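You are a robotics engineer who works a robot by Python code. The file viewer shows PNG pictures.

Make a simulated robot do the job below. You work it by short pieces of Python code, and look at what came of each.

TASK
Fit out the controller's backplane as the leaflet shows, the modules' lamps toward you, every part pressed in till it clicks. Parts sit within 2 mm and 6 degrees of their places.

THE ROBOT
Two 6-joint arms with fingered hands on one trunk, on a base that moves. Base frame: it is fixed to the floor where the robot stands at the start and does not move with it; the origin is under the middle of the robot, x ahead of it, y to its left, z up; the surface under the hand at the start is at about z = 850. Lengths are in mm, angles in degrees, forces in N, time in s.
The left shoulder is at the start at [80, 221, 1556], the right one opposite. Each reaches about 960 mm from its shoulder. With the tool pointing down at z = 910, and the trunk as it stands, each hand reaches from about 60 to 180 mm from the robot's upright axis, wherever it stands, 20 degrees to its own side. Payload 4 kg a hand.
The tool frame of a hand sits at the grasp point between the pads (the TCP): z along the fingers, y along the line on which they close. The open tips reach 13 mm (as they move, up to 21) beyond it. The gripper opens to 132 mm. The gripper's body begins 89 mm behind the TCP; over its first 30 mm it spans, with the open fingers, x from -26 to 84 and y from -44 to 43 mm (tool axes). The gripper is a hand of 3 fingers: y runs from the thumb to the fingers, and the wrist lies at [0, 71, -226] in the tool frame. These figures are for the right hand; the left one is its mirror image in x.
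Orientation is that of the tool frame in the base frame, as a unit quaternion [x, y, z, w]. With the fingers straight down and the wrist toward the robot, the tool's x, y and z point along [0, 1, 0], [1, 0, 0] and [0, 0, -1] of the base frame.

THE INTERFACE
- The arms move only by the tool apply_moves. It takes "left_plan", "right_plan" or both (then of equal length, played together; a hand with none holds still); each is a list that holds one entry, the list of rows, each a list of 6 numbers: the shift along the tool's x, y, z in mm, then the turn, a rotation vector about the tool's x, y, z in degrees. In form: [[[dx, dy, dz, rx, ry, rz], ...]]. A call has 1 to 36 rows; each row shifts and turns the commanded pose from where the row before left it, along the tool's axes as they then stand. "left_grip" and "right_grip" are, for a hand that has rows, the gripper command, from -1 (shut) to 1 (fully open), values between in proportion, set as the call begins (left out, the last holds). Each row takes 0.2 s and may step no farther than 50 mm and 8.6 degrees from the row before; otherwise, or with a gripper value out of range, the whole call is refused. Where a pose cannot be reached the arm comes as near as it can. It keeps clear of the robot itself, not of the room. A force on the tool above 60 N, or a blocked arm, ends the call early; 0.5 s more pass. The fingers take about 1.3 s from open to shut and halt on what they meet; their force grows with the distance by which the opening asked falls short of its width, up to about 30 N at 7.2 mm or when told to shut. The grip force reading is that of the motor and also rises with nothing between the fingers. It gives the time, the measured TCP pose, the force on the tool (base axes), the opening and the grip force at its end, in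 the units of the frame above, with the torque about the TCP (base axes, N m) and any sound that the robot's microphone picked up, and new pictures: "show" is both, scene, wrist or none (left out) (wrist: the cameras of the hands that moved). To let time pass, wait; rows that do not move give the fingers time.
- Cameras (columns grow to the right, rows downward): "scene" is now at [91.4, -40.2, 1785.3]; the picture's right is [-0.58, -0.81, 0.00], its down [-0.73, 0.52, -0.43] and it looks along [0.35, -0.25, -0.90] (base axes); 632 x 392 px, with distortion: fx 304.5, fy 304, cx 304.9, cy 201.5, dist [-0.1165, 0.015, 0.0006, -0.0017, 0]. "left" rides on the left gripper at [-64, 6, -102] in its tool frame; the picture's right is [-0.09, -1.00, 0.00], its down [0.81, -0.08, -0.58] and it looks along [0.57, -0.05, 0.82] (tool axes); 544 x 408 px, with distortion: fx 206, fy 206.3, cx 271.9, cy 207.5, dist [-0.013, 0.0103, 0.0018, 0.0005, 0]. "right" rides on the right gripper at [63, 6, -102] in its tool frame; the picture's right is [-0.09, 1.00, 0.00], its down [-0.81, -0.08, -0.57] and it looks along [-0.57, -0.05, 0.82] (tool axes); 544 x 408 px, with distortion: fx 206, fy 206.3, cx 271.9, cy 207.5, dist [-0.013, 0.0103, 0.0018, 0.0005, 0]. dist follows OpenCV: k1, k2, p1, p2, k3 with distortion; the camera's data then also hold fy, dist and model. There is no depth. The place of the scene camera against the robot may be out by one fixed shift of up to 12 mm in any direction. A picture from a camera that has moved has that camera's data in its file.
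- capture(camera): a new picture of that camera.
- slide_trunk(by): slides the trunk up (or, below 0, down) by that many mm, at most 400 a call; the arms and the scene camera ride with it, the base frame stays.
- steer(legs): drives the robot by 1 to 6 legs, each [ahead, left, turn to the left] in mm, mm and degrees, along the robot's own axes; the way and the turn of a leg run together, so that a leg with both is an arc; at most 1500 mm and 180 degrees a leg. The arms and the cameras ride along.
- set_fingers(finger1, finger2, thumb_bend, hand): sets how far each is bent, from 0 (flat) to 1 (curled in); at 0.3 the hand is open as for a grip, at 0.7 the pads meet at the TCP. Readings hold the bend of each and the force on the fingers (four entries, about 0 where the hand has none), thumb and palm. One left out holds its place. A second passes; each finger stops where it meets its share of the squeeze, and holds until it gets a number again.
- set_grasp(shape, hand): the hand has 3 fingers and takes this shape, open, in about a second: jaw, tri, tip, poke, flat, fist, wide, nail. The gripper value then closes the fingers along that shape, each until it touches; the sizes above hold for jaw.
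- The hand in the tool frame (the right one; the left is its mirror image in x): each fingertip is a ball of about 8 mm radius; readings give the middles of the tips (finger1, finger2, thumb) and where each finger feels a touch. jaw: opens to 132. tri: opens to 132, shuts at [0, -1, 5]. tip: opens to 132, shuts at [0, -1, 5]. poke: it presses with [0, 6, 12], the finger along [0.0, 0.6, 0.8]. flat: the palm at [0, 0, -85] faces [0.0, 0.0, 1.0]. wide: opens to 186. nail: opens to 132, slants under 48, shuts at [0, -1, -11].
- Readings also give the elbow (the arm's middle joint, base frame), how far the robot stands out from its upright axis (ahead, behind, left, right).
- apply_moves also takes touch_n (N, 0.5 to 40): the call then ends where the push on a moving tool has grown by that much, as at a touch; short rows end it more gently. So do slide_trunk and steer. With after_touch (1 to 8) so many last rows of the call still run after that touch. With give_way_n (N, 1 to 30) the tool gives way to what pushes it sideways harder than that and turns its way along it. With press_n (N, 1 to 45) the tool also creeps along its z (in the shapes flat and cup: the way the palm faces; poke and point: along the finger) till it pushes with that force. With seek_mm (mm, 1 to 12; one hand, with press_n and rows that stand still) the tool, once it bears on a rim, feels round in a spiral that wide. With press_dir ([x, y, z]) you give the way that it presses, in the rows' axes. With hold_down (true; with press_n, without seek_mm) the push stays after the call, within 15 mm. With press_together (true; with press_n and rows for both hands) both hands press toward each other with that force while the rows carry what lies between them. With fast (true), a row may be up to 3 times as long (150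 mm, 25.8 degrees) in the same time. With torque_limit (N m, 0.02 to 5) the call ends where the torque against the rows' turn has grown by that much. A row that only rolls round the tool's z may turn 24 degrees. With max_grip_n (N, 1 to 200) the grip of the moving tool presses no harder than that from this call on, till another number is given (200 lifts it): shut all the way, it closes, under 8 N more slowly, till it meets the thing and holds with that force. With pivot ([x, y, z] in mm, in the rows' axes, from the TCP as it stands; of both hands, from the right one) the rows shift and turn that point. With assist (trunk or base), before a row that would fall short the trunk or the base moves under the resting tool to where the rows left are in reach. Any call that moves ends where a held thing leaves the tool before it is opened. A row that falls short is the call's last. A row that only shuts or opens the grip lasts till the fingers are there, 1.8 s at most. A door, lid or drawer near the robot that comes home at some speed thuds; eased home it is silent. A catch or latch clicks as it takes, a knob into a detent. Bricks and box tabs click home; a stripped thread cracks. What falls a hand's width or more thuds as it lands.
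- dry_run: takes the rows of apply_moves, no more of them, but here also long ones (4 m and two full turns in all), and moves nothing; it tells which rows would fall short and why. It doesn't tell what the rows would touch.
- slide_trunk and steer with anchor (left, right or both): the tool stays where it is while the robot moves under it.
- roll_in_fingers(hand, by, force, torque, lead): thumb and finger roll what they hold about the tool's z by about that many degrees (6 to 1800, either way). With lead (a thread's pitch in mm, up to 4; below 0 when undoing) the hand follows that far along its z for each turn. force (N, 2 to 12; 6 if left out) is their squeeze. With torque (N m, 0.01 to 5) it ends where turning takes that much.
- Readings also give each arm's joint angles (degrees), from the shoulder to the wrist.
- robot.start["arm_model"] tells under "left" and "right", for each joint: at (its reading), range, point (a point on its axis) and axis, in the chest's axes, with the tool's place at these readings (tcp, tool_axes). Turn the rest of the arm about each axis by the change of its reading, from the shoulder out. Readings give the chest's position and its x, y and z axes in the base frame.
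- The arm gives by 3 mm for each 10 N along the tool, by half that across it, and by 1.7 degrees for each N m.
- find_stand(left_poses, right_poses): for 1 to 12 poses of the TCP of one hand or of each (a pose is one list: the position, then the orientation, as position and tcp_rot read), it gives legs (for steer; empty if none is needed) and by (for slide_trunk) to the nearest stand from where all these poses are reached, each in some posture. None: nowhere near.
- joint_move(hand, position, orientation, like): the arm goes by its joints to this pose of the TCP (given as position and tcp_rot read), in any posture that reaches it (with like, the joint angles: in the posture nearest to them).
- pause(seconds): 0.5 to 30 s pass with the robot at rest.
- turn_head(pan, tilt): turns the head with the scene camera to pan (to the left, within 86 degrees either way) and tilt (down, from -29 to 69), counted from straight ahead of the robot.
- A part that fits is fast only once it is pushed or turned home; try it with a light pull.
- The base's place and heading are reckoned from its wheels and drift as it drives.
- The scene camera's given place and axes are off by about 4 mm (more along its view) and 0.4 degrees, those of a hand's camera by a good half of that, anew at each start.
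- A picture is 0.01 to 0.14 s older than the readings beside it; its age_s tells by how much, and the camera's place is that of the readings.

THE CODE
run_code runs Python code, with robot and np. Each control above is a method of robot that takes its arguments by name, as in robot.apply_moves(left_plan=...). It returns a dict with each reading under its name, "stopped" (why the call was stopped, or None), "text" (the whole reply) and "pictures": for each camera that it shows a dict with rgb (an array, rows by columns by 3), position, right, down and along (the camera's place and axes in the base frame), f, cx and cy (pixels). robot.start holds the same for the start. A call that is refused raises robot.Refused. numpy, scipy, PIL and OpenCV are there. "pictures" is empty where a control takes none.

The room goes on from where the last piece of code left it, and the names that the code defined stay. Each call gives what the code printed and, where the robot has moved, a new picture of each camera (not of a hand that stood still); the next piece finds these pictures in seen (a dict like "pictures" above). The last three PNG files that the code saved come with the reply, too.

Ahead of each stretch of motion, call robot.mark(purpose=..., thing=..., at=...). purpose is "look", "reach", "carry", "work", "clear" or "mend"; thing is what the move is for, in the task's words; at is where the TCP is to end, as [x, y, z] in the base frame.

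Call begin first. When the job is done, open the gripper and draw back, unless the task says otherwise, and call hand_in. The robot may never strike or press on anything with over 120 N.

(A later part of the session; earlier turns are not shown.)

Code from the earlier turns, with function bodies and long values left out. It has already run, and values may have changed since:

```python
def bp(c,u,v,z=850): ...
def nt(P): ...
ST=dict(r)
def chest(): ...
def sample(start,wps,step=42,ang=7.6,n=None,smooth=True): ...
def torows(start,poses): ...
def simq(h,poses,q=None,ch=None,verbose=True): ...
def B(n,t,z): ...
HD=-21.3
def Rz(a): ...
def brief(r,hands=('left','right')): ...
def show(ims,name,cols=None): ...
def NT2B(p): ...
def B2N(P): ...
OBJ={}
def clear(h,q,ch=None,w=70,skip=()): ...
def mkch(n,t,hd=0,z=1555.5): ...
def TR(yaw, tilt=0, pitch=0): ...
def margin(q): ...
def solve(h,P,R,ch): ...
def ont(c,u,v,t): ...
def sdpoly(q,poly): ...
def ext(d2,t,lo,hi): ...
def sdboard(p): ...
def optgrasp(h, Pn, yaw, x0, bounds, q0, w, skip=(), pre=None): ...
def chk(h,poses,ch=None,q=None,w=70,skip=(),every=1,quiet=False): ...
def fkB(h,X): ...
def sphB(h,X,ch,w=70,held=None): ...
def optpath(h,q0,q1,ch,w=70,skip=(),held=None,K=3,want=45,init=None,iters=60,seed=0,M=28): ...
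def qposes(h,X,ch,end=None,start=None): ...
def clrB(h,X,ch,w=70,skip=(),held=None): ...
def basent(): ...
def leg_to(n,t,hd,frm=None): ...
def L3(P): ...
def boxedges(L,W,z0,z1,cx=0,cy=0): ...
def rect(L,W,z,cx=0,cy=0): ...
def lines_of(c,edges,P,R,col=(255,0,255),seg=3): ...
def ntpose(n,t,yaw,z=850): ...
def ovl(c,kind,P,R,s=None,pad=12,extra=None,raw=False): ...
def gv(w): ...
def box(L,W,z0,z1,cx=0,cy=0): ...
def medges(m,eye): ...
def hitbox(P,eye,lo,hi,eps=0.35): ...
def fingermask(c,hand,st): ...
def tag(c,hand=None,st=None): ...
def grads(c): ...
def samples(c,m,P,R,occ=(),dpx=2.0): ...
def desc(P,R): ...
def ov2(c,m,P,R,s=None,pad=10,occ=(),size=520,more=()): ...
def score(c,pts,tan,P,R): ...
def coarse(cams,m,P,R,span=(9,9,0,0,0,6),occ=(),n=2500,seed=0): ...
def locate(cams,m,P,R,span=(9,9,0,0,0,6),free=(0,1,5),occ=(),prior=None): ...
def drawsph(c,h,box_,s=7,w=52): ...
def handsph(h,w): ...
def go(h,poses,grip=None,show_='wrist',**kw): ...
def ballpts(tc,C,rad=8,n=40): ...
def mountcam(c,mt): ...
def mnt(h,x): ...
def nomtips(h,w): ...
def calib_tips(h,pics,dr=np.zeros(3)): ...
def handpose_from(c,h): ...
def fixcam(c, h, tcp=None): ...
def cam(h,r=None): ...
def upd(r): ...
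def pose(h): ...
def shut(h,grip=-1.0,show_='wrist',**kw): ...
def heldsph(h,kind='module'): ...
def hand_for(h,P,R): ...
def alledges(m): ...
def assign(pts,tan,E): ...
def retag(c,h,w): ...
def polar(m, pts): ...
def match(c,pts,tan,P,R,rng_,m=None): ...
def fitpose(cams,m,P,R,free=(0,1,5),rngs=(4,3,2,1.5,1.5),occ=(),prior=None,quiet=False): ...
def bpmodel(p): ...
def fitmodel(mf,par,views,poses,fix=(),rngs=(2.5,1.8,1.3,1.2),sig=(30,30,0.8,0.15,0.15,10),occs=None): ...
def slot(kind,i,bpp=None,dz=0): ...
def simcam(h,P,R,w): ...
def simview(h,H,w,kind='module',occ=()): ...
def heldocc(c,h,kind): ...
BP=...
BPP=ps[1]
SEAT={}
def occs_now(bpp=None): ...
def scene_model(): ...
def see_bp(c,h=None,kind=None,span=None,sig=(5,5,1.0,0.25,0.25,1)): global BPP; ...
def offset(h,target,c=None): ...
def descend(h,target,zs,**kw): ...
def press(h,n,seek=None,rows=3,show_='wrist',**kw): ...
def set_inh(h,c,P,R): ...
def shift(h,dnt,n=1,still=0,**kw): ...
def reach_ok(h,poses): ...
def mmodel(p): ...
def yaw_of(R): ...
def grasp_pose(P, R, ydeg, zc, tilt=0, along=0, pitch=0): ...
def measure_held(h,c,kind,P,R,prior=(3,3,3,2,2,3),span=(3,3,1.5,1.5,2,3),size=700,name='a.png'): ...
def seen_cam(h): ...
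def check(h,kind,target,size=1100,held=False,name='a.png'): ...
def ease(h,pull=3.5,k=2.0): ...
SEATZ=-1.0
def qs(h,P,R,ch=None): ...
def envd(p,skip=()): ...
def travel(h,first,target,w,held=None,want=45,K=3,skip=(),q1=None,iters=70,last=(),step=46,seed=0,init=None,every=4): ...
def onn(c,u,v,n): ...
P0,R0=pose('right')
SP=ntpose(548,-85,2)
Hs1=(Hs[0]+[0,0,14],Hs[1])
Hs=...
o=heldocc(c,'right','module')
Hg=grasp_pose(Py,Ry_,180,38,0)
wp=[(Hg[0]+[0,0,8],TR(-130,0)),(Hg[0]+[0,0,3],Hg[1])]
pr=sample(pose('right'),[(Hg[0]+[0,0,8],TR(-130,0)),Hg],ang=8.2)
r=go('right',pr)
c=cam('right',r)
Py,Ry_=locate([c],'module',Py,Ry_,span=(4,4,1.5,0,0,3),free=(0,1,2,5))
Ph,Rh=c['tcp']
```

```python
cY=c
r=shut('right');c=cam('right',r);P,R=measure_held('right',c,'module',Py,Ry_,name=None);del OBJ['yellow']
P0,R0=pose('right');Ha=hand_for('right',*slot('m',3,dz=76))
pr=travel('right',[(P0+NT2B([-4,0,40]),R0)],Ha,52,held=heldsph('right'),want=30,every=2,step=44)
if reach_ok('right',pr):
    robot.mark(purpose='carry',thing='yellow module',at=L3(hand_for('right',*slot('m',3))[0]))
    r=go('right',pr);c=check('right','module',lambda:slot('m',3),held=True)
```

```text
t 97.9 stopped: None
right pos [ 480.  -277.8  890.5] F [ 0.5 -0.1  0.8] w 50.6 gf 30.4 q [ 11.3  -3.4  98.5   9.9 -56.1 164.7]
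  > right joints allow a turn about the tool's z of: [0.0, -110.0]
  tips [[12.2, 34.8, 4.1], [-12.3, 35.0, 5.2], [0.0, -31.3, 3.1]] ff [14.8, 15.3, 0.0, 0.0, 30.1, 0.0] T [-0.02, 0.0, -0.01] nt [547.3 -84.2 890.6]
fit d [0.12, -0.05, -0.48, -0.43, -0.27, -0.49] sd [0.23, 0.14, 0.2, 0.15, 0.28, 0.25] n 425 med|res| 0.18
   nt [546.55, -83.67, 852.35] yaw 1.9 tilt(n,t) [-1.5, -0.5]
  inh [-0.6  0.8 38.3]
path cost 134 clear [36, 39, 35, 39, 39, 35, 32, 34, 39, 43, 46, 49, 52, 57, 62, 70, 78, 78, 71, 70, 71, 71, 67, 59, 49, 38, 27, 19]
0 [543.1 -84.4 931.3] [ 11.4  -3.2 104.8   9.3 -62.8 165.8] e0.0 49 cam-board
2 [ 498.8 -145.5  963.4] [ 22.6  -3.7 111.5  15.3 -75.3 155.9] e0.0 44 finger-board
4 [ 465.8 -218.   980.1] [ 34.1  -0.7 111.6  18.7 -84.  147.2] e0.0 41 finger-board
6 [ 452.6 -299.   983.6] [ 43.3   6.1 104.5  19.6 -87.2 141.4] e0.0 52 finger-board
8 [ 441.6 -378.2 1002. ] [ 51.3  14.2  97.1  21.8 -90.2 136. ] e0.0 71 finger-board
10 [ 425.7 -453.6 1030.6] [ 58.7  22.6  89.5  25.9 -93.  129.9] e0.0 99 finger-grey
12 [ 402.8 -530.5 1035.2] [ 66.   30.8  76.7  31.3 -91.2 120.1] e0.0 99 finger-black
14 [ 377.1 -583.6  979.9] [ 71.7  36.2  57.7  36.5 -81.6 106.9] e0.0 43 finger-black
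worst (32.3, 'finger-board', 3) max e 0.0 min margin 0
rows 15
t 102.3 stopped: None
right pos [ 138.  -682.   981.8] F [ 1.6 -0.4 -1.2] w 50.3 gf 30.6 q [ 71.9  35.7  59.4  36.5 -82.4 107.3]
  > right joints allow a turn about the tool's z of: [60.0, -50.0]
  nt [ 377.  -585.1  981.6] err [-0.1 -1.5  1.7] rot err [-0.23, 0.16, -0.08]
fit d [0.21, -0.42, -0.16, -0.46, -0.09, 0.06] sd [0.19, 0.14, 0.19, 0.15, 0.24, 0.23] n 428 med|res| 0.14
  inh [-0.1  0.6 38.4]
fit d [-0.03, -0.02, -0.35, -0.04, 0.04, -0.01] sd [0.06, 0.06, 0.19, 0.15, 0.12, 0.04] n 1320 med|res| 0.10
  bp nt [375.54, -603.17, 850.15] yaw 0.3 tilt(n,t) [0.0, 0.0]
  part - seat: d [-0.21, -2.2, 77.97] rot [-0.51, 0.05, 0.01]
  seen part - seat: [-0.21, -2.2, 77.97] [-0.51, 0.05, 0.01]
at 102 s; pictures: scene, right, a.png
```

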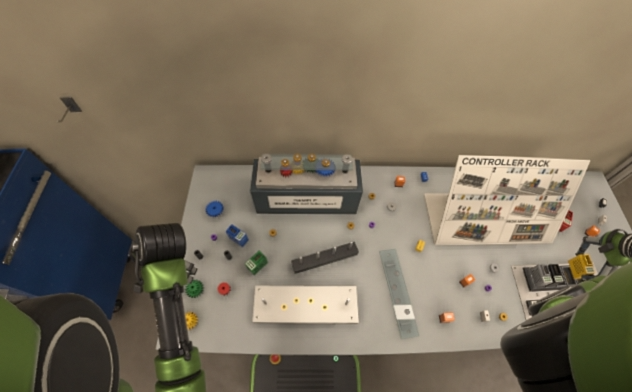

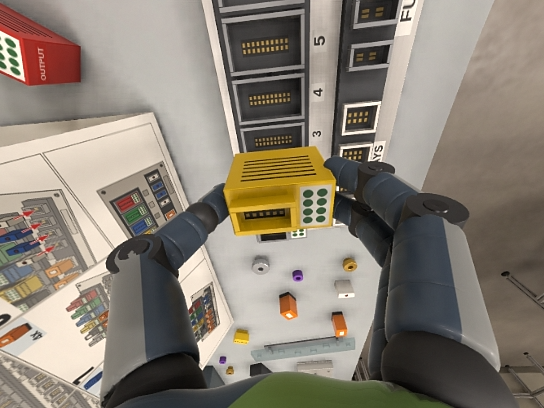

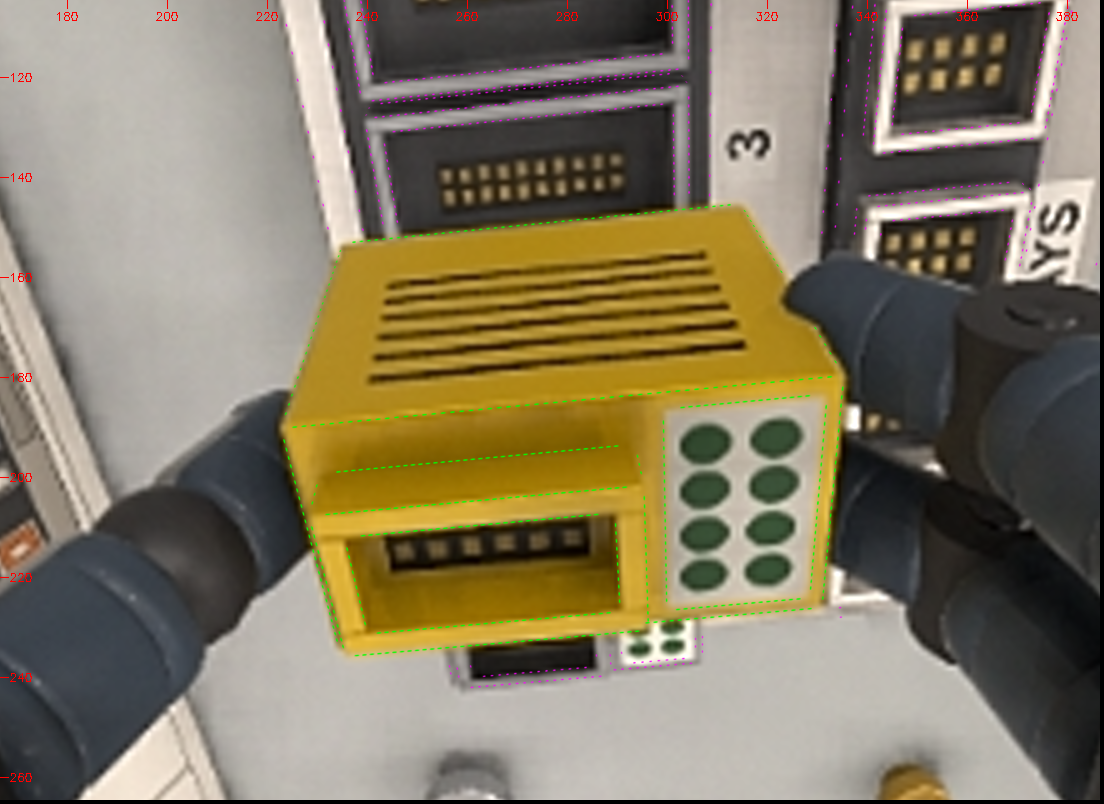

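```python
r=descend('right',slot('m',3),[62,46,30,15.5]);c=check('right','module',lambda:slot('m',3),held=True)
robot.mark(purpose='work',thing='yellow module',at=L3(hand_for('right',*slot('m',3))[0]))
r=descend('right',slot('m',3),[15,14.5,13,11,9,7,5,3,1],touch_n=8);c=check('right','module',lambda:slot('m',3),name='b.png')
```

```text
t 103.8 stopped: None
right pos [ 139.4 -678.6  918. ] F [-1.2 -0.2 -0.9] w 50.3 gf 29.8 q [ 71.9  37.1  46.4  38.  -73.6 100.5]
  > right joints allow a turn about the tool's z of: [60.0, -30.0]
  nt [ 376.7 -581.1  918.3] err [-0.4  2.2 -0.9] rot err [0.12, 0.04, 0.06]
fit d [0.06, -0.28, 0.2, -0.22, 0.05, 0.04] sd [0.23, 0.14, 0.19, 0.15, 0.28, 0.24] n 428 med|res| 0.16
  inh [ 0.1  0.5 38.2]
fit d [0.05, 0.1, 0.28, 0.32, -0.1, -0.02] sd [0.05, 0.05, 0.09, 0.08, 0.07, 0.03] n 1675 med|res| 0.20
  bp nt [376.27, -602.89, 850.78] yaw 0.3 tilt(n,t) [-0.1, -0.3]
  part - seat: d [-1.03, 1.87, 14.04] rot [-0.46, 0.22, 0.11]
  seen part - seat: [-1.03, 1.87, 14.04] [-0.46, 0.22, 0.11]
t 105.9 stopped: None
right pos [ 140.  -680.4  908.3] F [0.  1.3 5.3] w 50.3 gf 30.3 q [ 72.1  39.1  41.   39.2 -71.4  98.2]
  > right joints allow a turn about the tool's z of: [60.0, -20.0]
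  nt [ 377.1 -584.   909.4] err [-0.5 -0.7  4.2] rot err [-0.02, -0.29, 0.05]
fit d [-0.1, 0.22, 0.38, 0.44, 0.22, 0.02] sd [0.24, 0.33, 0.19, 0.31, 0.29, 0.27] n 431 med|res| 0.16
fit d [0.06, 0.12, 0.11, 0.35, -0.16, -0.04] sd [0.04, 0.05, 0.08, 0.08, 0.07, 0.03] n 1734 med|res| 0.21
  bp nt [375.81, -603.57, 850.61] yaw 0.2 tilt(n,t) [-0.2, -0.4]
  part - seat: d [0.14, -0.06, 5.35] rot [-0.05, -0.23, 0.1]
  seen part - seat: [0.04, 0.16, 5.73] [0.39, -0.01, 0.12]
at 106 s; pictures: scene, right, a.png, b.png
```

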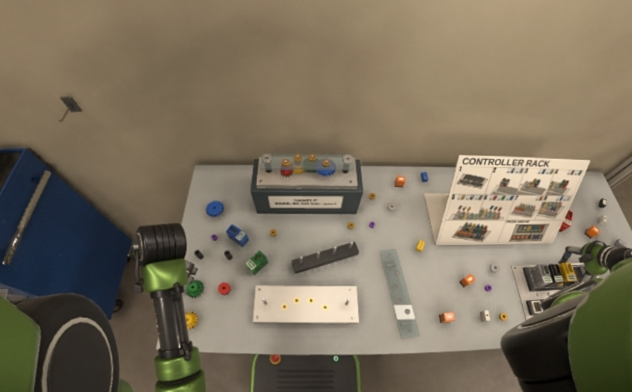

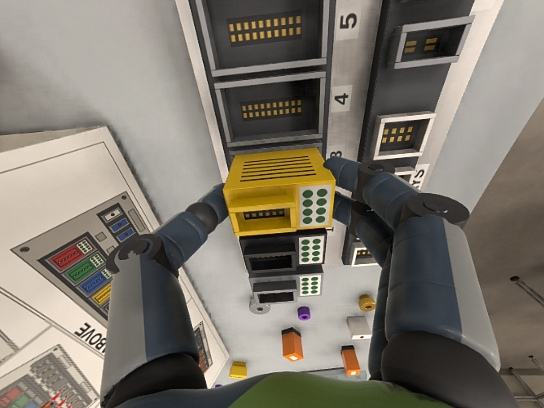

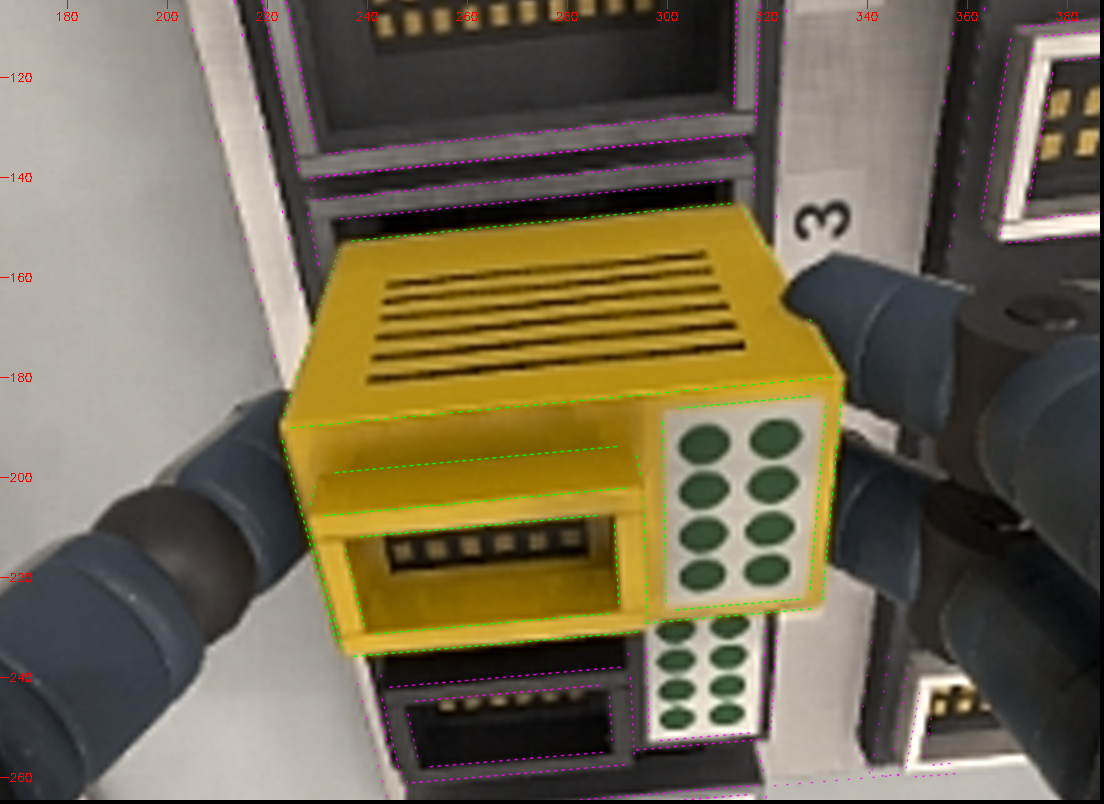

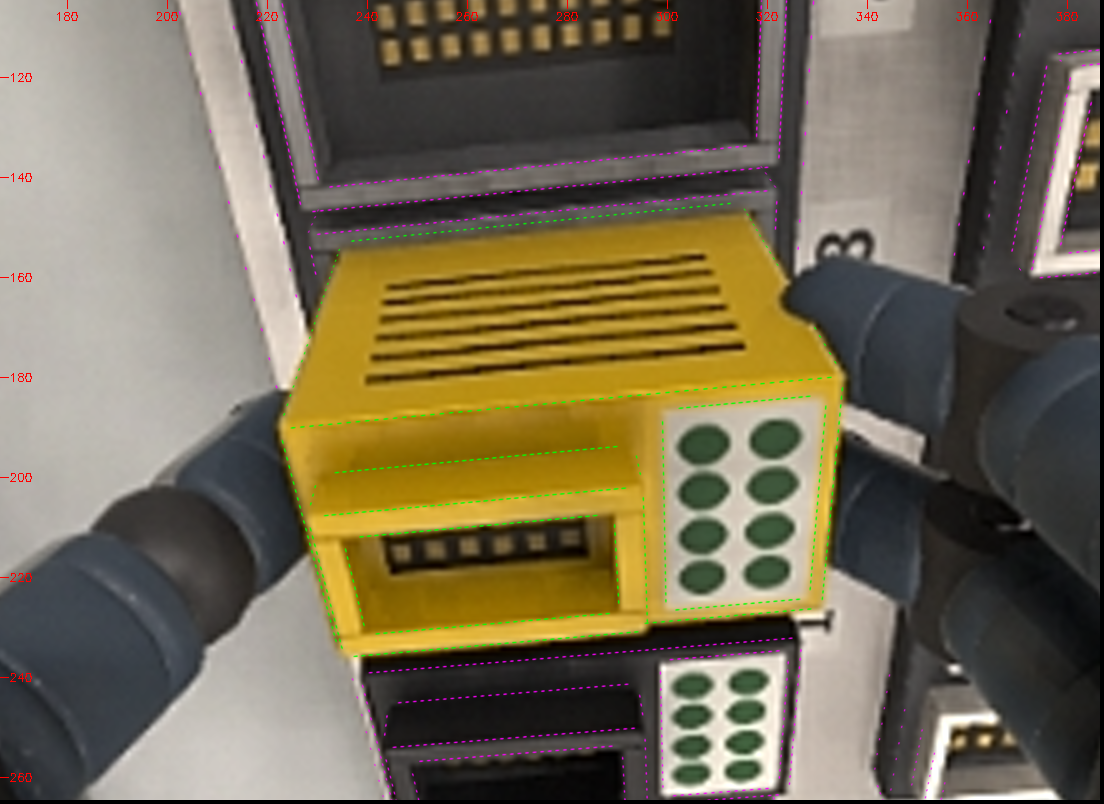

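```python
def snapped(r): return 'snap' in r['text'] or 'click' in r['text']
r=press('right',28,rows=7);ok=snapped(r);c=check('right','module',lambda:slot('m',3),name=None)
if ok:
    r=ease('right',3.5,1.6)
    robot.mark(purpose='clear',thing='yellow module',at=L3(pose('right')[0]+[0,0,50]))
    r=shut('right',gv(74));c=cam('right',r)
    SEAT['yellow']=('module',np.array([0,20,BP['ms_h']+SEATZ]));m,oc=see_bp(c);show([ov2(c,m,*BPP,size=1200)],'a.png')
```

```text
t 107.7 stopped: None
right pos [ 140.7 -682.3  902.7] F [ 1.2  4.8 24.7] w 51.7 gf 30.6 q [ 71.9  41.1  35.5  39.8 -68.5  96. ]
  > right joints allow a turn about the tool's z of: [60.0, -10.0]
  > heard: snap
  moved [ 1.1 -0.1 -6.5] T [0.1, 0.21, 0.0] [('left_mean force', [0.02, 0.05, -0.21]), ('right_mean force', [0.47, 3.35, 17.14])]
fit d [0.01, 1.58, -0.67, 0.02, -0.21, 0.27] sd [0.36, 0.2, 0.27, 0.21, 0.45, 0.34] n 420 med|res| 0.07
fit d [0.08, -0.2, 0.87, -0.22, 0.16, -0.04] sd [0.04, 0.04, 0.08, 0.07, 0.06, 0.03] n 1790 med|res| 0.16
  bp nt [375.64, -603.81, 851.37] yaw 0.2 tilt(n,t) [0.2, 0.2]
  part - seat: d [1.17, -0.42, -1.72] rot [0.1, -0.32, 0.04]
  seen part - seat: [1.18, 1.17, -2.39] [0.13, -0.54, 0.31]
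t 108.6 stopped: None
right pos [ 139.7 -681.7  903.5] F [ 4.  -2.  -4.1] w 51.7 gf 29.7 q [ 72.   39.2  40.   39.3 -70.8  97.8]
  > right joints allow a turn about the tool's z of: [60.0, -20.0]
  nt [ 377.8 -584.4  903.5] err [ -0.4  -0.2 -17. ] rot err [0.58, -0.03, 0.09]
t 110.7 stopped: None
right pos [ 138.6 -680.5  903.1] F [0.3 0.3 0.4] w 73.6 gf 0.1 q [ 72.   39.2  39.9  39.4 -70.7  97.7]
  > right joints allow a turn about the tool's z of: [60.0, -20.0]
  tips [[12.0, 45.4, 5.1], [-11.1, 44.5, 5.4], [0.3, -45.6, 3.7]] ff [0.0, 0.0, 0.1, 0.0, 0.1, 0.1] T [0.04, -0.01, -0.02] nt [ 376.6 -583.   903.5]
fit d [0.16, -0.06, 0.57, 0.09, -0.13, -0.06] sd [0.04, 0.04, 0.06, 0.05, 0.05, 0.03] n 2253 med|res| 0.22
  bp nt [375.29, -603.45, 851.07] yaw 0.2 tilt(n,t) [-0.1, -0.1]
at 111 s; pictures: scene, right, a.png
```

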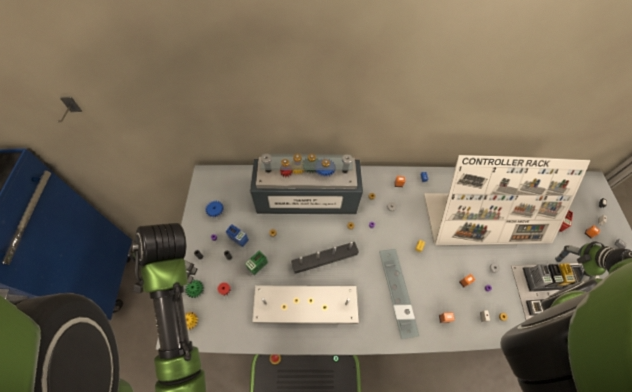

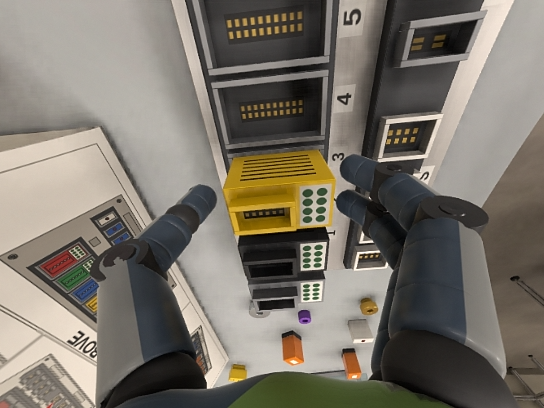

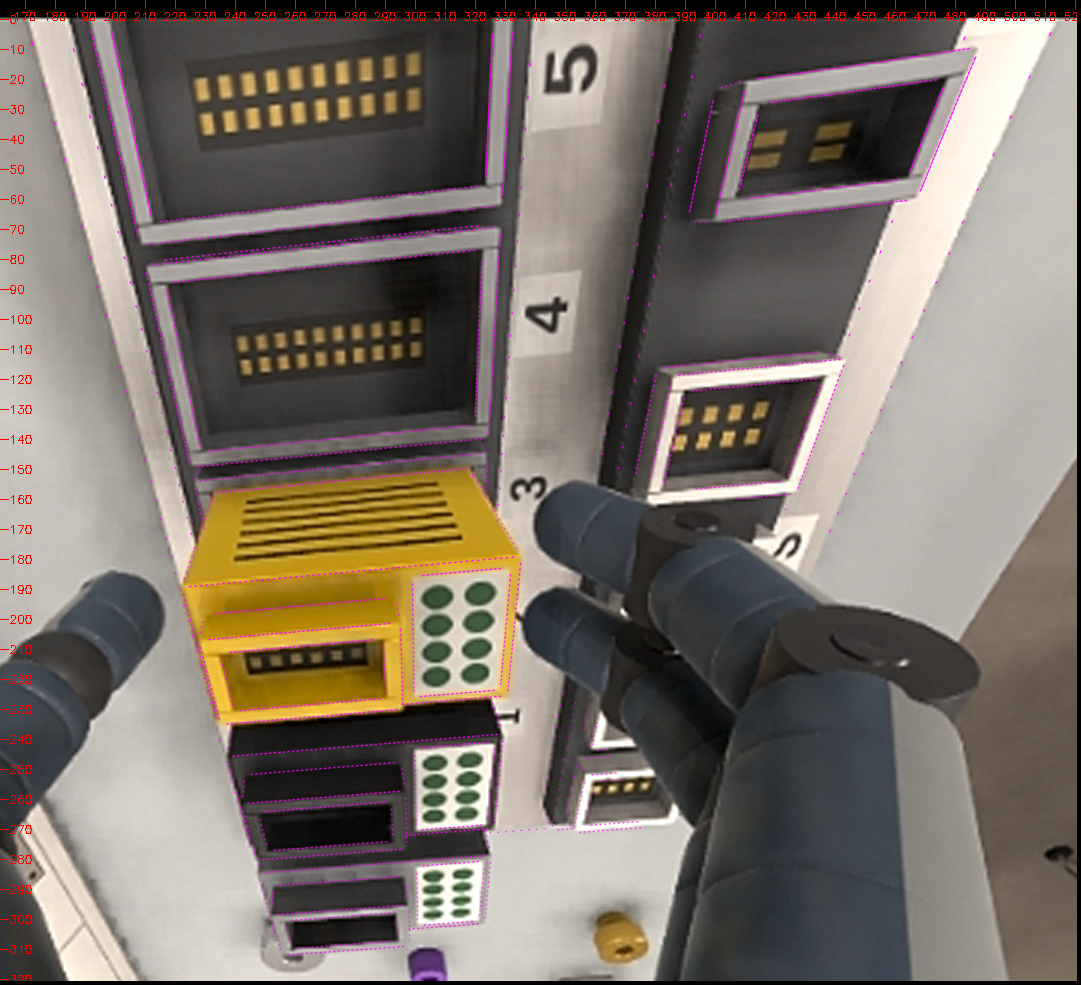

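```python
OBJ.update(yellow=(375,-583,0,56,30,76),blue=(511,415,57.4,56,30,60),green=(426,349,-43,56,30,60),sp1=(452,437,0,16,16,42),sp2=(452,530,0,16,16,42),gearb=(617,512,0,60,60,30))
def go2(pl,pr,gl=None,gr=None,show_='wrist',**kw):
    n=max(len(pl),len(pr));pl=pl+[pl[-1]]*(n-len(pl));pr=pr+[pr[-1]]*(n-len(pr))
    a=dict(left_plan=[torows(pose('left'),pl)],right_plan=[torows(pose('right'),pr)])
    d=robot.dry_run(**a)
    if 'every row is in reach' not in d['text']: print(d['text']);raise RuntimeError('out of reach')
    if gl is not None: a['left_grip']=gv(gl)
    if gr is not None: a['right_grip']=gv(gr)
    r=upd(robot.apply_moves(show=show_,**a,**kw));brief(r)
    for h,p in (('left',pl),('right',pr)): print('  ',h,'nt',nt(pose(h)[0]),'err',B2N(pose(h)[0]-p[-1][0]))
    return r
def armgap(pl,pr):
    ch=chest();n=max(len(pl),len(pr));pl=pl+[pl[-1]]*(n-len(pl));pr=pr+[pr[-1]]*(n-len(pr))
    A=sphB('left',np.array([o[0] for o in simq('left',pl,verbose=False)]),ch);Bq=sphB('right',np.array([o[0] for o in simq('right',pr,verbose=False)]),ch)
    return [round(float((np.linalg.norm(a[:,None]-b[None],axis=2)-A[1][:,None]-Bq[1][None]).min())) for a,b in zip(A[0],Bq[0])]
P0,R0=pose('right');Hw=(B(400,130,1000),TR(118,0))
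pr=travel('right',[(P0+[0,0,50],R0)],Hw,74,K=4,iters=90,want=45)
HgL=grasp_pose(*ntpose(511,415,57.4),180,37,0);HpL=(HgL[0]+[0,0,55]+HgL[1][:,0]*-6,HgL[1])
pl=sample(pose('left'),[(B(450,460,990),TR(-115,0)),HpL],n=12);chk('left',pl,w=74,every=3)
pl=[pose('left')]*(len(pr)-len(pl))+pl
print(armgap(pl,pr))
```

```text
path cost 377 clear [20, 27, 38, 50, 60, 68, 73, 73, 70, 69, 70, 71, 71, 62, 56, 51, 52, 64, 81, 72, 63, 57, 53, 50, 49, 48, 55, 65]
0 [ 376.6 -583.   948.4] [ 71.6  36.8  51.5  37.4 -77.7 104.1] e0.0 15 finger-yellow
4 [ 415.  -528.7  981.4] [ 62.8  28.8  71.4  29.1 -93.6  89.6] e0.0 49 finger-black
8 [ 444.5 -453.8  995.9] [  52.3   17.6   90.6   18.6 -103.    70.5] e0.0 74 finger-grey
12 [ 462.5 -372.5  992.5] [  41.3    4.4  105.     6.7 -102.8   48.1] e0.0 69 finger-board
16 [ 472.3 -295.8  990.7] [  31.3   -4.8  113.3   -4.  -103.2   24.7] e0.0 68 finger-board
20 [ 476.1 -219.8  986.5] [  21.7  -11.1  118.5  -13.3 -104.     0.8] e0.0 51 finger-board
24 [ 475.9 -145.2  986.1] [ 11.8 -16.9 122.9 -21.1 -99.4 -22. ] e0.0 74 finger-board
28 [471.6 -72.8 990.8] [  1.1 -21.4 126.6 -27.6 -92.1 -42.9] e0.0 92 finger-pyellow
32 [459.3   0.2 988.1] [-12.4 -20.9 127.1 -33.8 -91.6 -63.5] e0.0 56 finger-shafts
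36 [430.2  82.  986.8] [ -30.1  -12.3  122.6  -40.5 -105.2  -85.1] e0.0 50 finger-shafts
38 [ 400.  130. 1000.] [ -40.3   -5.8  119.1  -44.1 -115.8  -96.4] e0.0 67 finger-gbase
worst (15.4, 'finger-yellow', 0) max e 0.0 min margin -6
rows 39
0 [ 369.8  523.4 1004.7] [   8.2  -20.1  132.1  -35.7  -92.1 -122.6] e0.0 119 finger-sp2
3 [409.3 491.8 999.9] [   0.8  -15.   127.4  -36.7  -94.2 -120.5] e0.0 97 finger-sp2
6 [448.7 461.  990.4] [  -4.7   -9.8  121.2  -37.   -94.1 -119.2] e0.0 79 finger-green
9 [484.8 433.7 968. ] [  -8.5   -5.5  113.2  -36.6  -90.6 -117.8] e0.0 47 finger-blue
11 [505.9 418.2 946.5] [ -10.3   -3.   107.1  -36.3  -86.9 -116.5] e0.0 27 finger-blue
worst (27.3, 'finger-blue', 11) max e 0.0 min margin 8
[557, 548, 536, 523, 510, 494, 477, 458, 437, 415, 393, 373, 354, 337, 323, 312, 302, 294, 288, 283, 279, 275, 273, 272, 272, 273, 276, 286, 296, 307, 307, 285, 260, 235, 206, 176, 145, 116, 87]
at 111 s; pictures: none, as the robot has not moved
```

```python
pr=pr[:34];print(nt(pr[-1][0]))
pl=sample(pose('left'),[(B(450,460,990),TR(-115,0)),HpL],n=12);pl=[pose('left')]*(len(pr)-len(pl))+pl
robot.mark(purpose='reach',thing='blue module and green module',at=L3(HgL[0]))
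r=go2(pl,pr);c=cam('left',r)
Pb,Rb=locate([c],'module',*ntpose(511,415,57.4,851),span=(6,6,0,0,0,4))
P2,R2=fitpose([c],'module',Pb,Rb,free=(0,1,2,5),rngs=(2,1.5,1.2));print(desc(P2,R2))
show([ov2(c,'module',P2,R2,size=700)],'a.png');cR=cam('right',r)
```

```text
[454.3  19.3 986.2]
t 118.7 stopped: None
left pos [622.3 206.5 946. ] F [ 0.1 -0.3 -0.8] w 72.8 gf 0.0 q [ -10.6   -3.7  108.2  -36.6  -87.2 -116.2]
right pos [ 431.  -147.6  986.4] F [-0.9 -0.2 -0.1] w 73.6 gf 0.1 q [-16.2 -20.2 127.4 -35.2 -93.5 -68.8]
  > left joints allow a turn about the tool's z of: [50.0, -40.0]
  > right joints allow a turn about the tool's z of: [40.0, -80.0]
   left nt [505.3 419.4 945.9] err [-0.7  1.2 -0.6]
   right nt [455.6  19.4 986.8] err [1.3 0.1 0.6]
fit d [0.03, 0.49, -0.27] sd [0.11, 0.11, 0.44] n 313 med|res| 0.18
   nt [508.92, 415.36, 851.0] yaw 57.7 tilt(n,t) [0.0, 0.0]
fit d [0.06, -0.55, -1.03, -0.08] sd [0.1, 0.25, 0.49, 0.43] n 312 med|res| 0.12
nt [509.41, 415.11, 849.97] yaw 57.7 tilt(n,t) [0.0, 0.0]
at 119 s; pictures: scene, right, left, a.png
```

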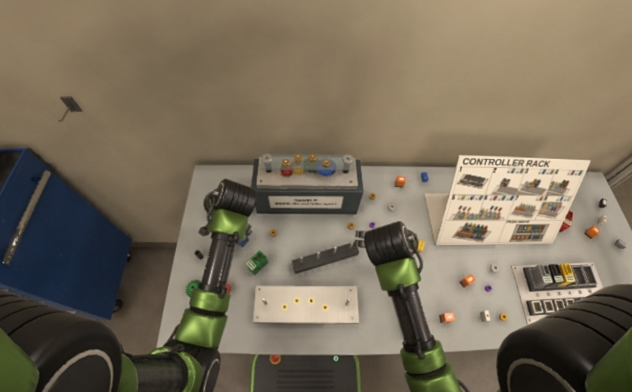

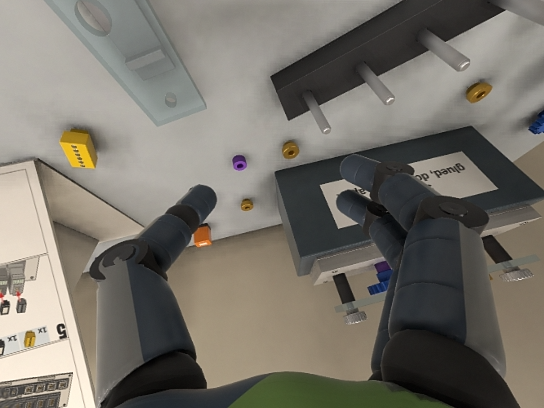

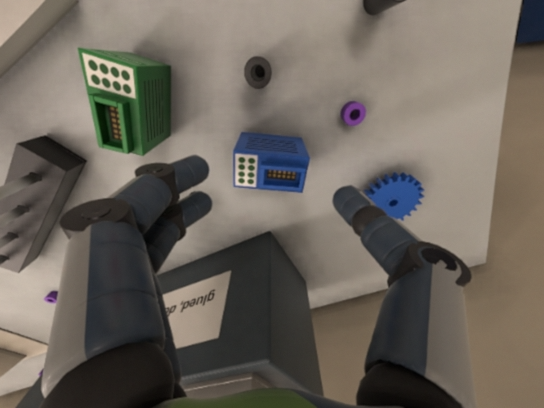

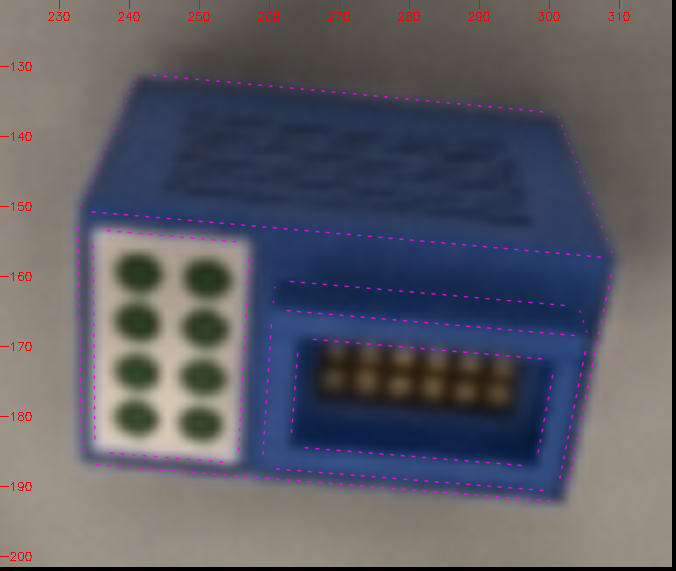

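```python
Pgn,Rgn=locate([c],'module',*ntpose(426,349,-43,850.5),span=(6,6,0,0,0,4))
Pb,Rb=P2,R2;Hg=grasp_pose(Pb,Rb,180,38,0)
pl=sample(pose('left'),[(Hg[0]+[0,0,30],Hg[1]),Hg],step=16);chk('left',pl,w=73,skip=('blue',),quiet=True)
robot.mark(purpose='reach',thing='blue module',at=L3(Hg[0]))
r=go('left',pl);c=cam('left',r)
Pb,Rb=locate([c],'module',Pb,Rb,span=(3,3,1.5,0,0,2),free=(0,1,2,5));Ph,Rh=c['tcp'];e=Rh.T@(Pb+[0,0,38]-Ph);print('centre in tool',e)
if abs(e[0])<1.3 and abs(e[1])<3:
    r=shut('left');c=cam('left',r);P,R=measure_held('left',c,'module',Pb,Rb);Ph,Rh=c['tcp'];print([R.T@(Ph+Rh@np.array(tp)-P) for tp in ST['left_touch']])
```

```text
fit d [0.05, 0.22, -0.13] sd [0.06, 0.05, 0.17] n 481 med|res| 0.18
   nt [424.02, 347.35, 850.5] yaw -43.1 tilt(n,t) [0.0, 0.0]
worst (23.3, 'finger-green', 3) max e 0.0 min margin 24
t 120.7 stopped: None
left pos [624.1 201.5 893.4] F [0.4 0.1 0.4] w 72.8 gf 0.1 q [ -11.2   -3.7   99.3  -37.3  -80.7 -110.5]
  > left joints allow a turn about the tool's z of: [50.0, -50.0]
  nt [507.7 415.1 893.7] err [-1.7 -0.   1.2] rot err [0.02, 0.03, -0.03]
fit d [0.11, 0.39, 0.38, -0.95] sd [0.06, 0.14, 0.18, 0.26] n 432 med|res| 0.16
   nt [509.79, 415.29, 851.0] yaw 57.4 tilt(n,t) [0.0, 0.0]
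centre in tool [ 1.6 -1.3  4.7]
at 121 s; pictures: scene, left
```

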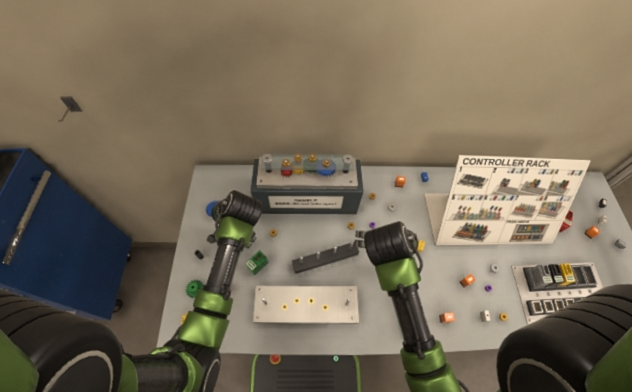

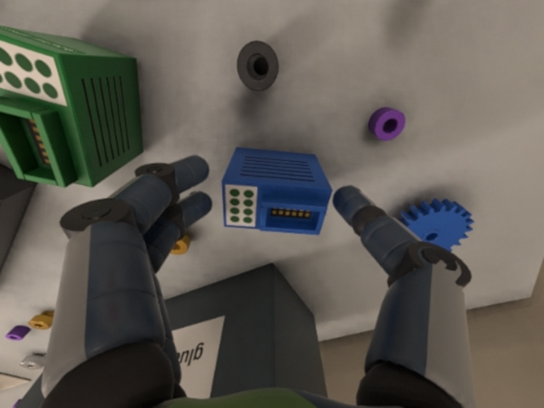

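```python
def nudge(h,e):
    P,R=pose(h);return go(h,[(P+R@np.array([e[0],e[1],0]),R)],show_='none')
r=nudge('left',e)
r=shut('left');c=cam('left',r);P,R=measure_held('left',c,'module',Pb,Rb);Ph,Rh=c['tcp'];print([R.T@(Ph+Rh@np.array(tp)-P) for tp in ST['left_touch']])
```

```text
t 121.5 stopped: None
left pos [626.8 201.2 893.7] F [ 0.9 -0.1 -0.4] w 72.8 gf 0.0 q [ -11.2   -3.3   98.9  -37.3  -80.6 -110.5]
  > left joints allow a turn about the tool's z of: [50.0, -50.0]
  nt [510.9 415.1 893.7] err [ 1.1 -0.2  0. ] rot err [-0.02, -0.03, 0.03]
t 123.0 stopped: None
left pos [626.9 201.3 893.2] F [0.6 0.7 0.5] w 50.9 gf 30.2 q [ -11.2   -3.3   98.9  -37.3  -80.6 -110.5]
  > left joints allow a turn about the tool's z of: [50.0, -50.0]
  tips [[-12.6, 34.0, 5.0], [12.1, 34.1, 4.9], [-0.8, -32.5, 2.7]] ff [14.5, 13.6, 0.0, 0.0, 28.1, 0.1] T [-0.01, 0.02, 0.01] nt [510.6 415.4 893.3]
fit d [0.13, -0.11, -0.01, -0.34, -0.18, -0.03] sd [0.2, 0.14, 0.19, 0.16, 0.25, 0.24] n 465 med|res| 0.10
   nt [510.43, 415.54, 852.04] yaw 57.2 tilt(n,t) [-1.3, -0.3]
  inh [-0.2 -0.  41.3]
[array([-28.6,   9.9,  37. ]), array([-28. , -13.6,  36.7]), array([27.5, -0.8, 37.9])]
at 123 s; pictures: scene, left, a.png
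```

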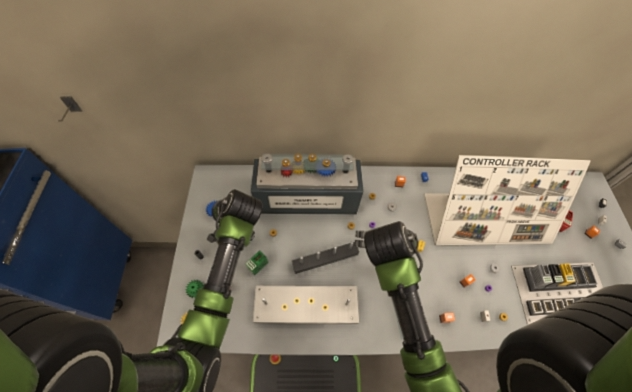

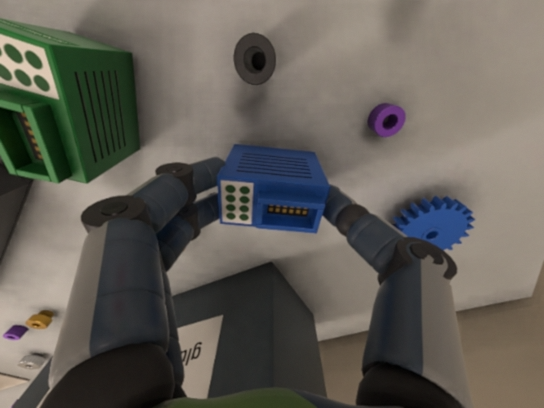

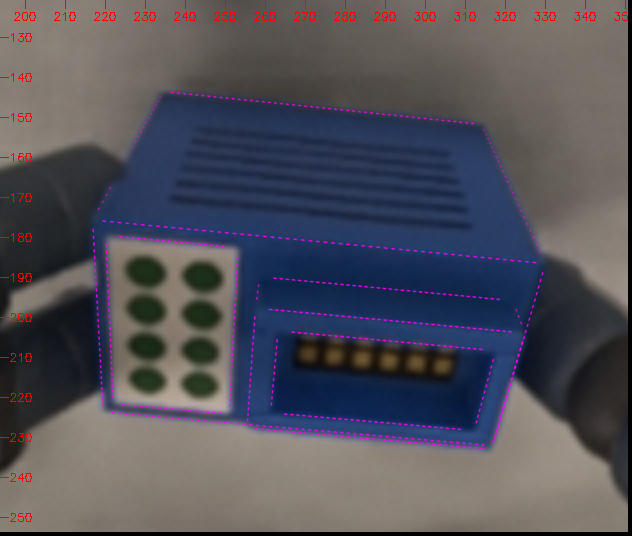

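```python
del OBJ['blue'];OBJ['green']=(424,347,-43,56,30,60);P0,R0=pose('left')
HgR=grasp_pose(Pgn,Rgn,180,37,0);HpR=(HgR[0]+[0,0,55]+HgR[1][:,0]*6,HgR[1])
wl=[(P0+[0,0,45],R0),(B(470,520,985),TR(-116,0)),(B(400,625,1000),TR(-105,0))]
wr=[(B(440,150,985),TR(120,8)),(B(425,280,972),TR(133,3)),HpR]
pl=sample(pose('left'),wl,n=9);pr=[pose('right')]*2+sample(pose('right'),wr,n=11)
chk('left',pl,w=52,every=3);chk('right',pr,w=74,every=2);print(armgap(pl,pr))
print([round(float(v)) for v in clrB('left',np.array([o[0] for o in simq('left',pl,verbose=False)]),chest(),52,held=heldsph('left'))[0]])
```

```text
0 [510.6 415.4 926.6] [ -11.1   -2.5  103.3  -36.9  -84.9 -113.8] e0.0 43 finger-sp1
3 [483.6 485.  977.1] [  -0.5   -5.6  115.   -34.7  -88.5 -123.5] e0.0 73 finger-sp1
6 [440.7 572.7 995.2] [  15.1   -8.4  120.9  -31.3  -86.8 -131.8] e0.0 90 finger-sp2
8 [ 400.  625. 1000.] [  26.2  -10.3  123.5  -28.9  -84.8 -136.5] e0.0 114 finger-sp2
worst (43.1, 'finger-sp1', 0) max e 0.0 min margin 16
0 [455.2  19.  986.1] [-15.6 -19.6 126.5 -35.  -93.2 -69.2] e0.0 52 finger-shafts
2 [453.3  35.4 986.1] [-19.  -17.9 125.7 -36.4 -95.1 -73.8] e0.0 51 finger-shafts
4 [448.2  78.9 985.8] [-27.6 -13.4 122.8 -39.3 -99.8 -81.7] e0.0 45 finger-shafts
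6 [442.  133.1 985.2] [ -36.7   -7.3  117.7  -41.9 -104.5  -89. ] e0.0 47 finger-shafts
8 [433.7 202.1 982. ] [ -45.7   -0.6  110.4  -42.6 -107.3  -91.4] e0.0 43 finger-shafts
10 [425.5 274.8 972.9] [ -53.     6.9  100.3  -42.  -107.7  -90.9] e0.0 36 finger-shafts
12 [419.9 343.  946.5] [ -58.2   15.6   84.3  -40.6 -105.2  -87.5] e0.0 18 finger-gbase
worst (17.7, 'finger-gbase', 12) max e 0.0 min margin 2
[214, 220, 224, 228, 226, 219, 209, 195, 177, 145, 111, 77, 49]
[29, 34, 36, 46, 47, 51, 59, 77, 99]
at 123 s; pictures: none, as the robot has not moved
```

```python
OBJ['gbase']=(318,205,90,295,105,22);OBJ['post1']=(322,325,0,14,14,80);OBJ['post2']=(322,95,0,14,14,80)
robot.mark(purpose='reach',thing='green module',at=L3(HgR[0]))
r=go2(pl,pr);c=cam('right',r)
Pgn,Rgn=locate([c],'module',Pgn,Rgn,span=(6,6,0,0,0,4));Pgn,Rgn=fitpose([c],'module',Pgn,Rgn,free=(0,1,2,5),rngs=(2,1.5,1.2));print(desc(Pgn,Rgn))
Hg=grasp_pose(Pgn,Rgn,180,38,0)
pr=sample(pose('right'),[(Hg[0]+[0,0,30],Hg[1]),Hg],step=16);chk('right',pr,w=74,skip=('green',),quiet=True);print(armgap([pose('left')],pr))
r=go('right',pr);c=cam('right',r)
Pgn,Rgn=locate([c],'module',Pgn,Rgn,span=(3,3,1.5,0,0,2),free=(0,1,2,5));Ph,Rh=c['tcp'];e=Rh.T@(Pgn+[0,0,38]-Ph);print('centre in tool',e)
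if abs(e[0])<4 and abs(e[1])<5:
    if abs(e[0])>1.3 or abs(e[1])>2.5: r=nudge('right',e*0.7)
    r=shut('right');c=cam('right',r);P,R=measure_held('right',c,'module',Pgn,Rgn);Ph,Rh=c['tcp'];print([R.T@(Ph+Rh@np.array(tp)-P) for tp in ST['right_touch']])
```

```text
t 127.0 stopped: None
left pos [598.4 438.7 998.5] F [-0.7  0.1 -1.6] w 50.9 gf 30.1 q [  26.9  -10.9  124.3  -28.3  -84.7 -137.4]
right pos [516.9 167.9 945.6] F [ 0.7 -0.4  1.1] w 73.6 gf 0.0 q [ -58.5   15.5   84.7  -40.8 -105.8  -87.7]
  > left joints allow a turn about the tool's z of: [30.0, -50.0]
  > right joints allow a turn about the tool's z of: [10.0, -80.0]
   left nt [397.7 626.3 998.6] err [-2.3  1.3 -1.4]
   right nt [421.  344.2 946.5] err [1.  1.2 0. ]
fit d [0.13, -0.06, 1.88] sd [0.1, 0.08, 0.32] n 307 med|res| 0.12
   nt [424.72, 348.21, 850.5] yaw -43.1 tilt(n,t) [0.0, 0.0]
fit d [-0.0, -0.2, 0.5, -0.05] sd [0.09, 0.21, 0.47, 0.32] n 307 med|res| 0.11
nt [424.58, 348.07, 851.0] yaw -43.2 tilt(n,t) [0.0, 0.0]
worst (18.3, 'finger-gbase', 3) max e 0.0 min margin 7
[53, 59, 66, 74]
t 128.4 stopped: None
right pos [521.1 168.1 891.2] F [-0.4  0.6 -0.6] w 73.6 gf 0.0 q [-58.4  16.   75.1 -39.6 -98.4 -80.9]
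  > right joints allow a turn about the tool's z of: [30.0, -80.0]
  nt [424.4 346.7 892.4] err [-0.1 -1.4 -0.1] rot err [0.14, -0.26, -0.25]
fit d [0.05, -0.42, 0.75, 0.42] sd [0.05, 0.13, 0.18, 0.21] n 417 med|res| 0.15
   nt [424.24, 348.08, 850.68] yaw -43.2 tilt(n,t) [0.0, 0.0]
centre in tool [-0.9  1.1  3.7]
t 129.9 stopped: None
right pos [520.9 167.9 890.8] F [-0.1 -0.6 -0.3] w 50.6 gf 29.7 q [-58.4  16.   75.1 -39.6 -98.4 -80.9]
  > right joints allow a turn about the tool's z of: [30.0, -80.0]
  tips [[11.7, 33.9, 5.1], [-11.5, 33.7, 4.2], [0.0, -30.6, 2.6]] ff [14.6, 14.5, 0.0, 0.1, 29.2, 0.0] T [-0.01, 0.0, 0.0] nt [424.4 346.4 892. ]
fit d [0.47, -0.17, 0.17, -0.03, -0.7, 0.07] sd [0.21, 0.15, 0.2, 0.16, 0.26, 0.25] n 416 med|res| 0.13
   nt [425.1, 347.61, 851.37] yaw -43.1 tilt(n,t) [-1.1, 0.7]
  inh [-1.2  0.4 40.7]
[array([-28. , -12.2,  35.8]), array([-27.6,  10.8,  36.4]), array([28.4, -1.3, 37.6])]
at 130 s; pictures: scene, right, left, a.png
```

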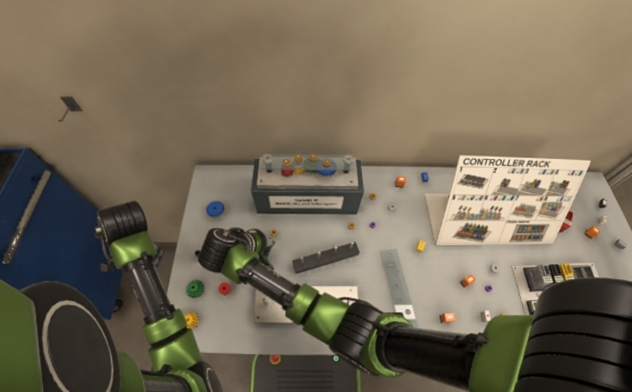

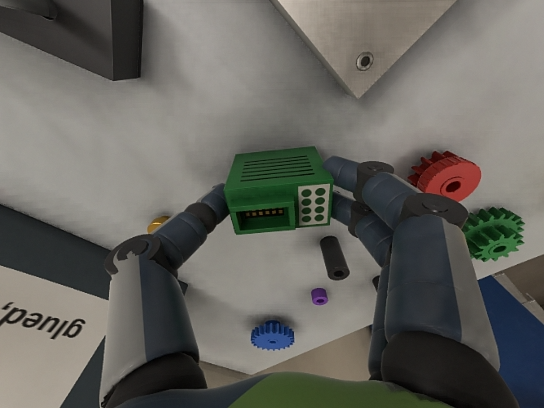

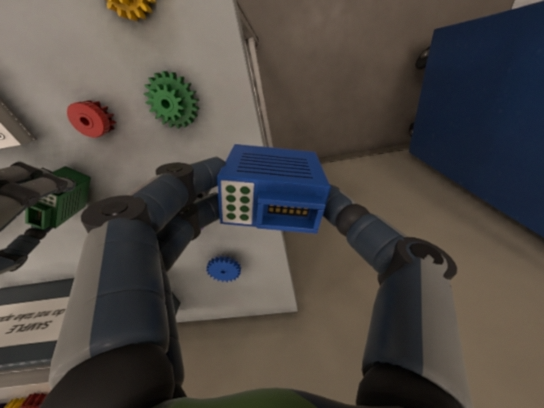

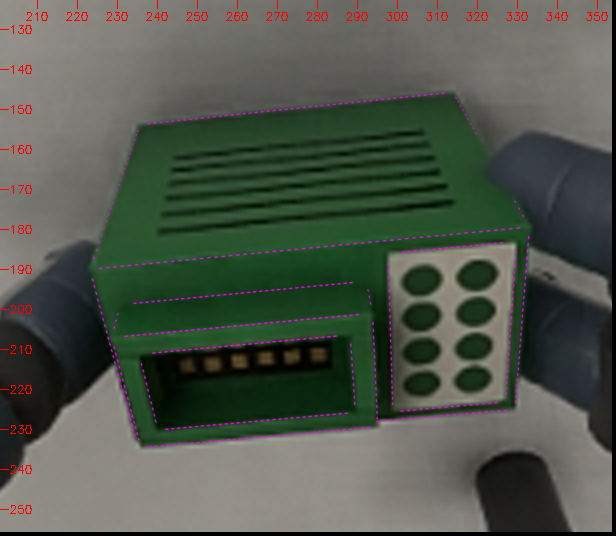

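```python
del OBJ['green'];P0,R0=pose('right')
wr=[(P0+[0,0,45],R0),(B(418,290,992),TR(142,0)),(B(420,100,1005),TR(148,0)),(B(430,-85,1000),TR(150,0))]
wl=[(B(425,430,1000),TR(-145,0))]
pr=sample(pose('right'),wr,step=44);pl=sample(pose('left'),wl,n=len(pr)-4);pl=[pose('left')]*4+pl
chk('right',pr,w=52,every=2);chk('left',pl,w=52,every=4);print(armgap(pl,pr))
print([round(float(v)) for v in clrB('right',np.array([o[0] for o in simq('right',pr,verbose=False)]),chest(),52,held=heldsph('right'))[0]])
robot.mark(purpose='carry',thing='blue module and green module',at=L3(B(376,-630,980)))
r=go2(pl,pr,show_='none')
r=upd(robot.steer(legs=[leg_to(-10,-598,0)]));brief(r);print(basent(),chest()[0])
```

```text
0 [424.4 346.4 934.1] [ -58.    16.1   81.7  -40.3 -103.4  -85.7] e0.0 53 finger-gbase
2 [418.1 292.1 991.6] [ -55.     8.9  101.   -42.1 -107.5 -100.4] e0.0 59 finger-shafts
4 [ 416.8  208.7 1001.2] [ -47.7   -1.   114.5  -41.  -103.8 -110.2] e0.0 63 finger-shafts
6 [ 419.2  124.7 1004.8] [ -36.5   -9.7  123.9  -37.2  -96.5 -120.5] e0.0 67 finger-shafts
8 [ 422.4   40.7 1004.7] [ -21.1  -16.1  129.4  -30.8  -87.  -132.7] e0.0 69 finger-shafts
10 [ 427.1  -43.1 1002.5] [  -2.1  -18.6  130.8  -20.9  -78.1 -148.9] e0.0 99 finger-shafts
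11 [ 430.  -85. 1000.] [   7.6  -18.   130.   -15.   -74.9 -158. ] e0.0 118 finger-pyellow
worst (52.8, 'finger-gbase', 0) max e 0.0 min margin 3
0 [398.4 626.2 998.4] [  26.6  -10.5  123.7  -28.5  -84.7 -137.2] e0.0 114 finger-sp2
4 [401.7 601.7 998.6] [  22.8  -12.4  125.4  -27.9  -84.1 -138. ] e0.0 105 finger-sp2
8 [415.  503.6 999.4] [   5.5  -17.2  129.4  -26.7  -82.2 -139.7] e0.0 95 finger-sp2
11 [ 425.  430. 1000.] [  -8.1  -17.5  129.7  -26.1  -81.5 -140.8] e0.0 95 finger-sp1
worst (94.6, 'finger-sp2', 8) max e 0.0 min margin 10
[53, 60, 93, 135, 159, 184, 211, 231, 250, 271, 292, 306]
[37, 59, 39, 26, 30, 32, 34, 37, 41, 53, 68, 81]
t 133.6 stopped: None
left pos [ 555.3  244.2 1002.1] F [-0.3  0.1 -1.7] w 50.9 gf 30.6 q [  -7.9  -17.5  130.1  -26.1  -81.6 -140.9]
right pos [ 369.9 -234.6 1000.1] F [ 0.  -0.2 -1.4] w 50.6 gf 29.9 q [   7.2  -18.6  130.6  -15.1  -74.7 -157.8]
  > left joints allow a turn about the tool's z of: [20.0, -50.0]
  > right joints allow a turn about the tool's z of: [70.0, -10.0]
   left nt [ 428.7  429.2 1002.1] err [ 3.7 -0.8  2.1]
   right nt [ 429.9  -84.2 1000.1] err [-0.1  0.8  0.1]
t 137.8 stopped: None
left pos [ 219.9 -492.8 1002.7] F [-1.  -0.5 -0.9] w 50.9 gf 29.8 q [  -7.8  -17.5  130.1  -26.1  -81.6 -140.9]
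right pos [  30.3 -969.1  999.7] F [ 0.4 -0.7 -1.6] w 50.0 gf 29.9 q [   7.1  -18.5  130.6  -15.2  -74.8 -157.6]
[  -8.2 -598.     0. ] [-225.5 -560.6 1499.6]
at 138 s; pictures: scene, right, left
```

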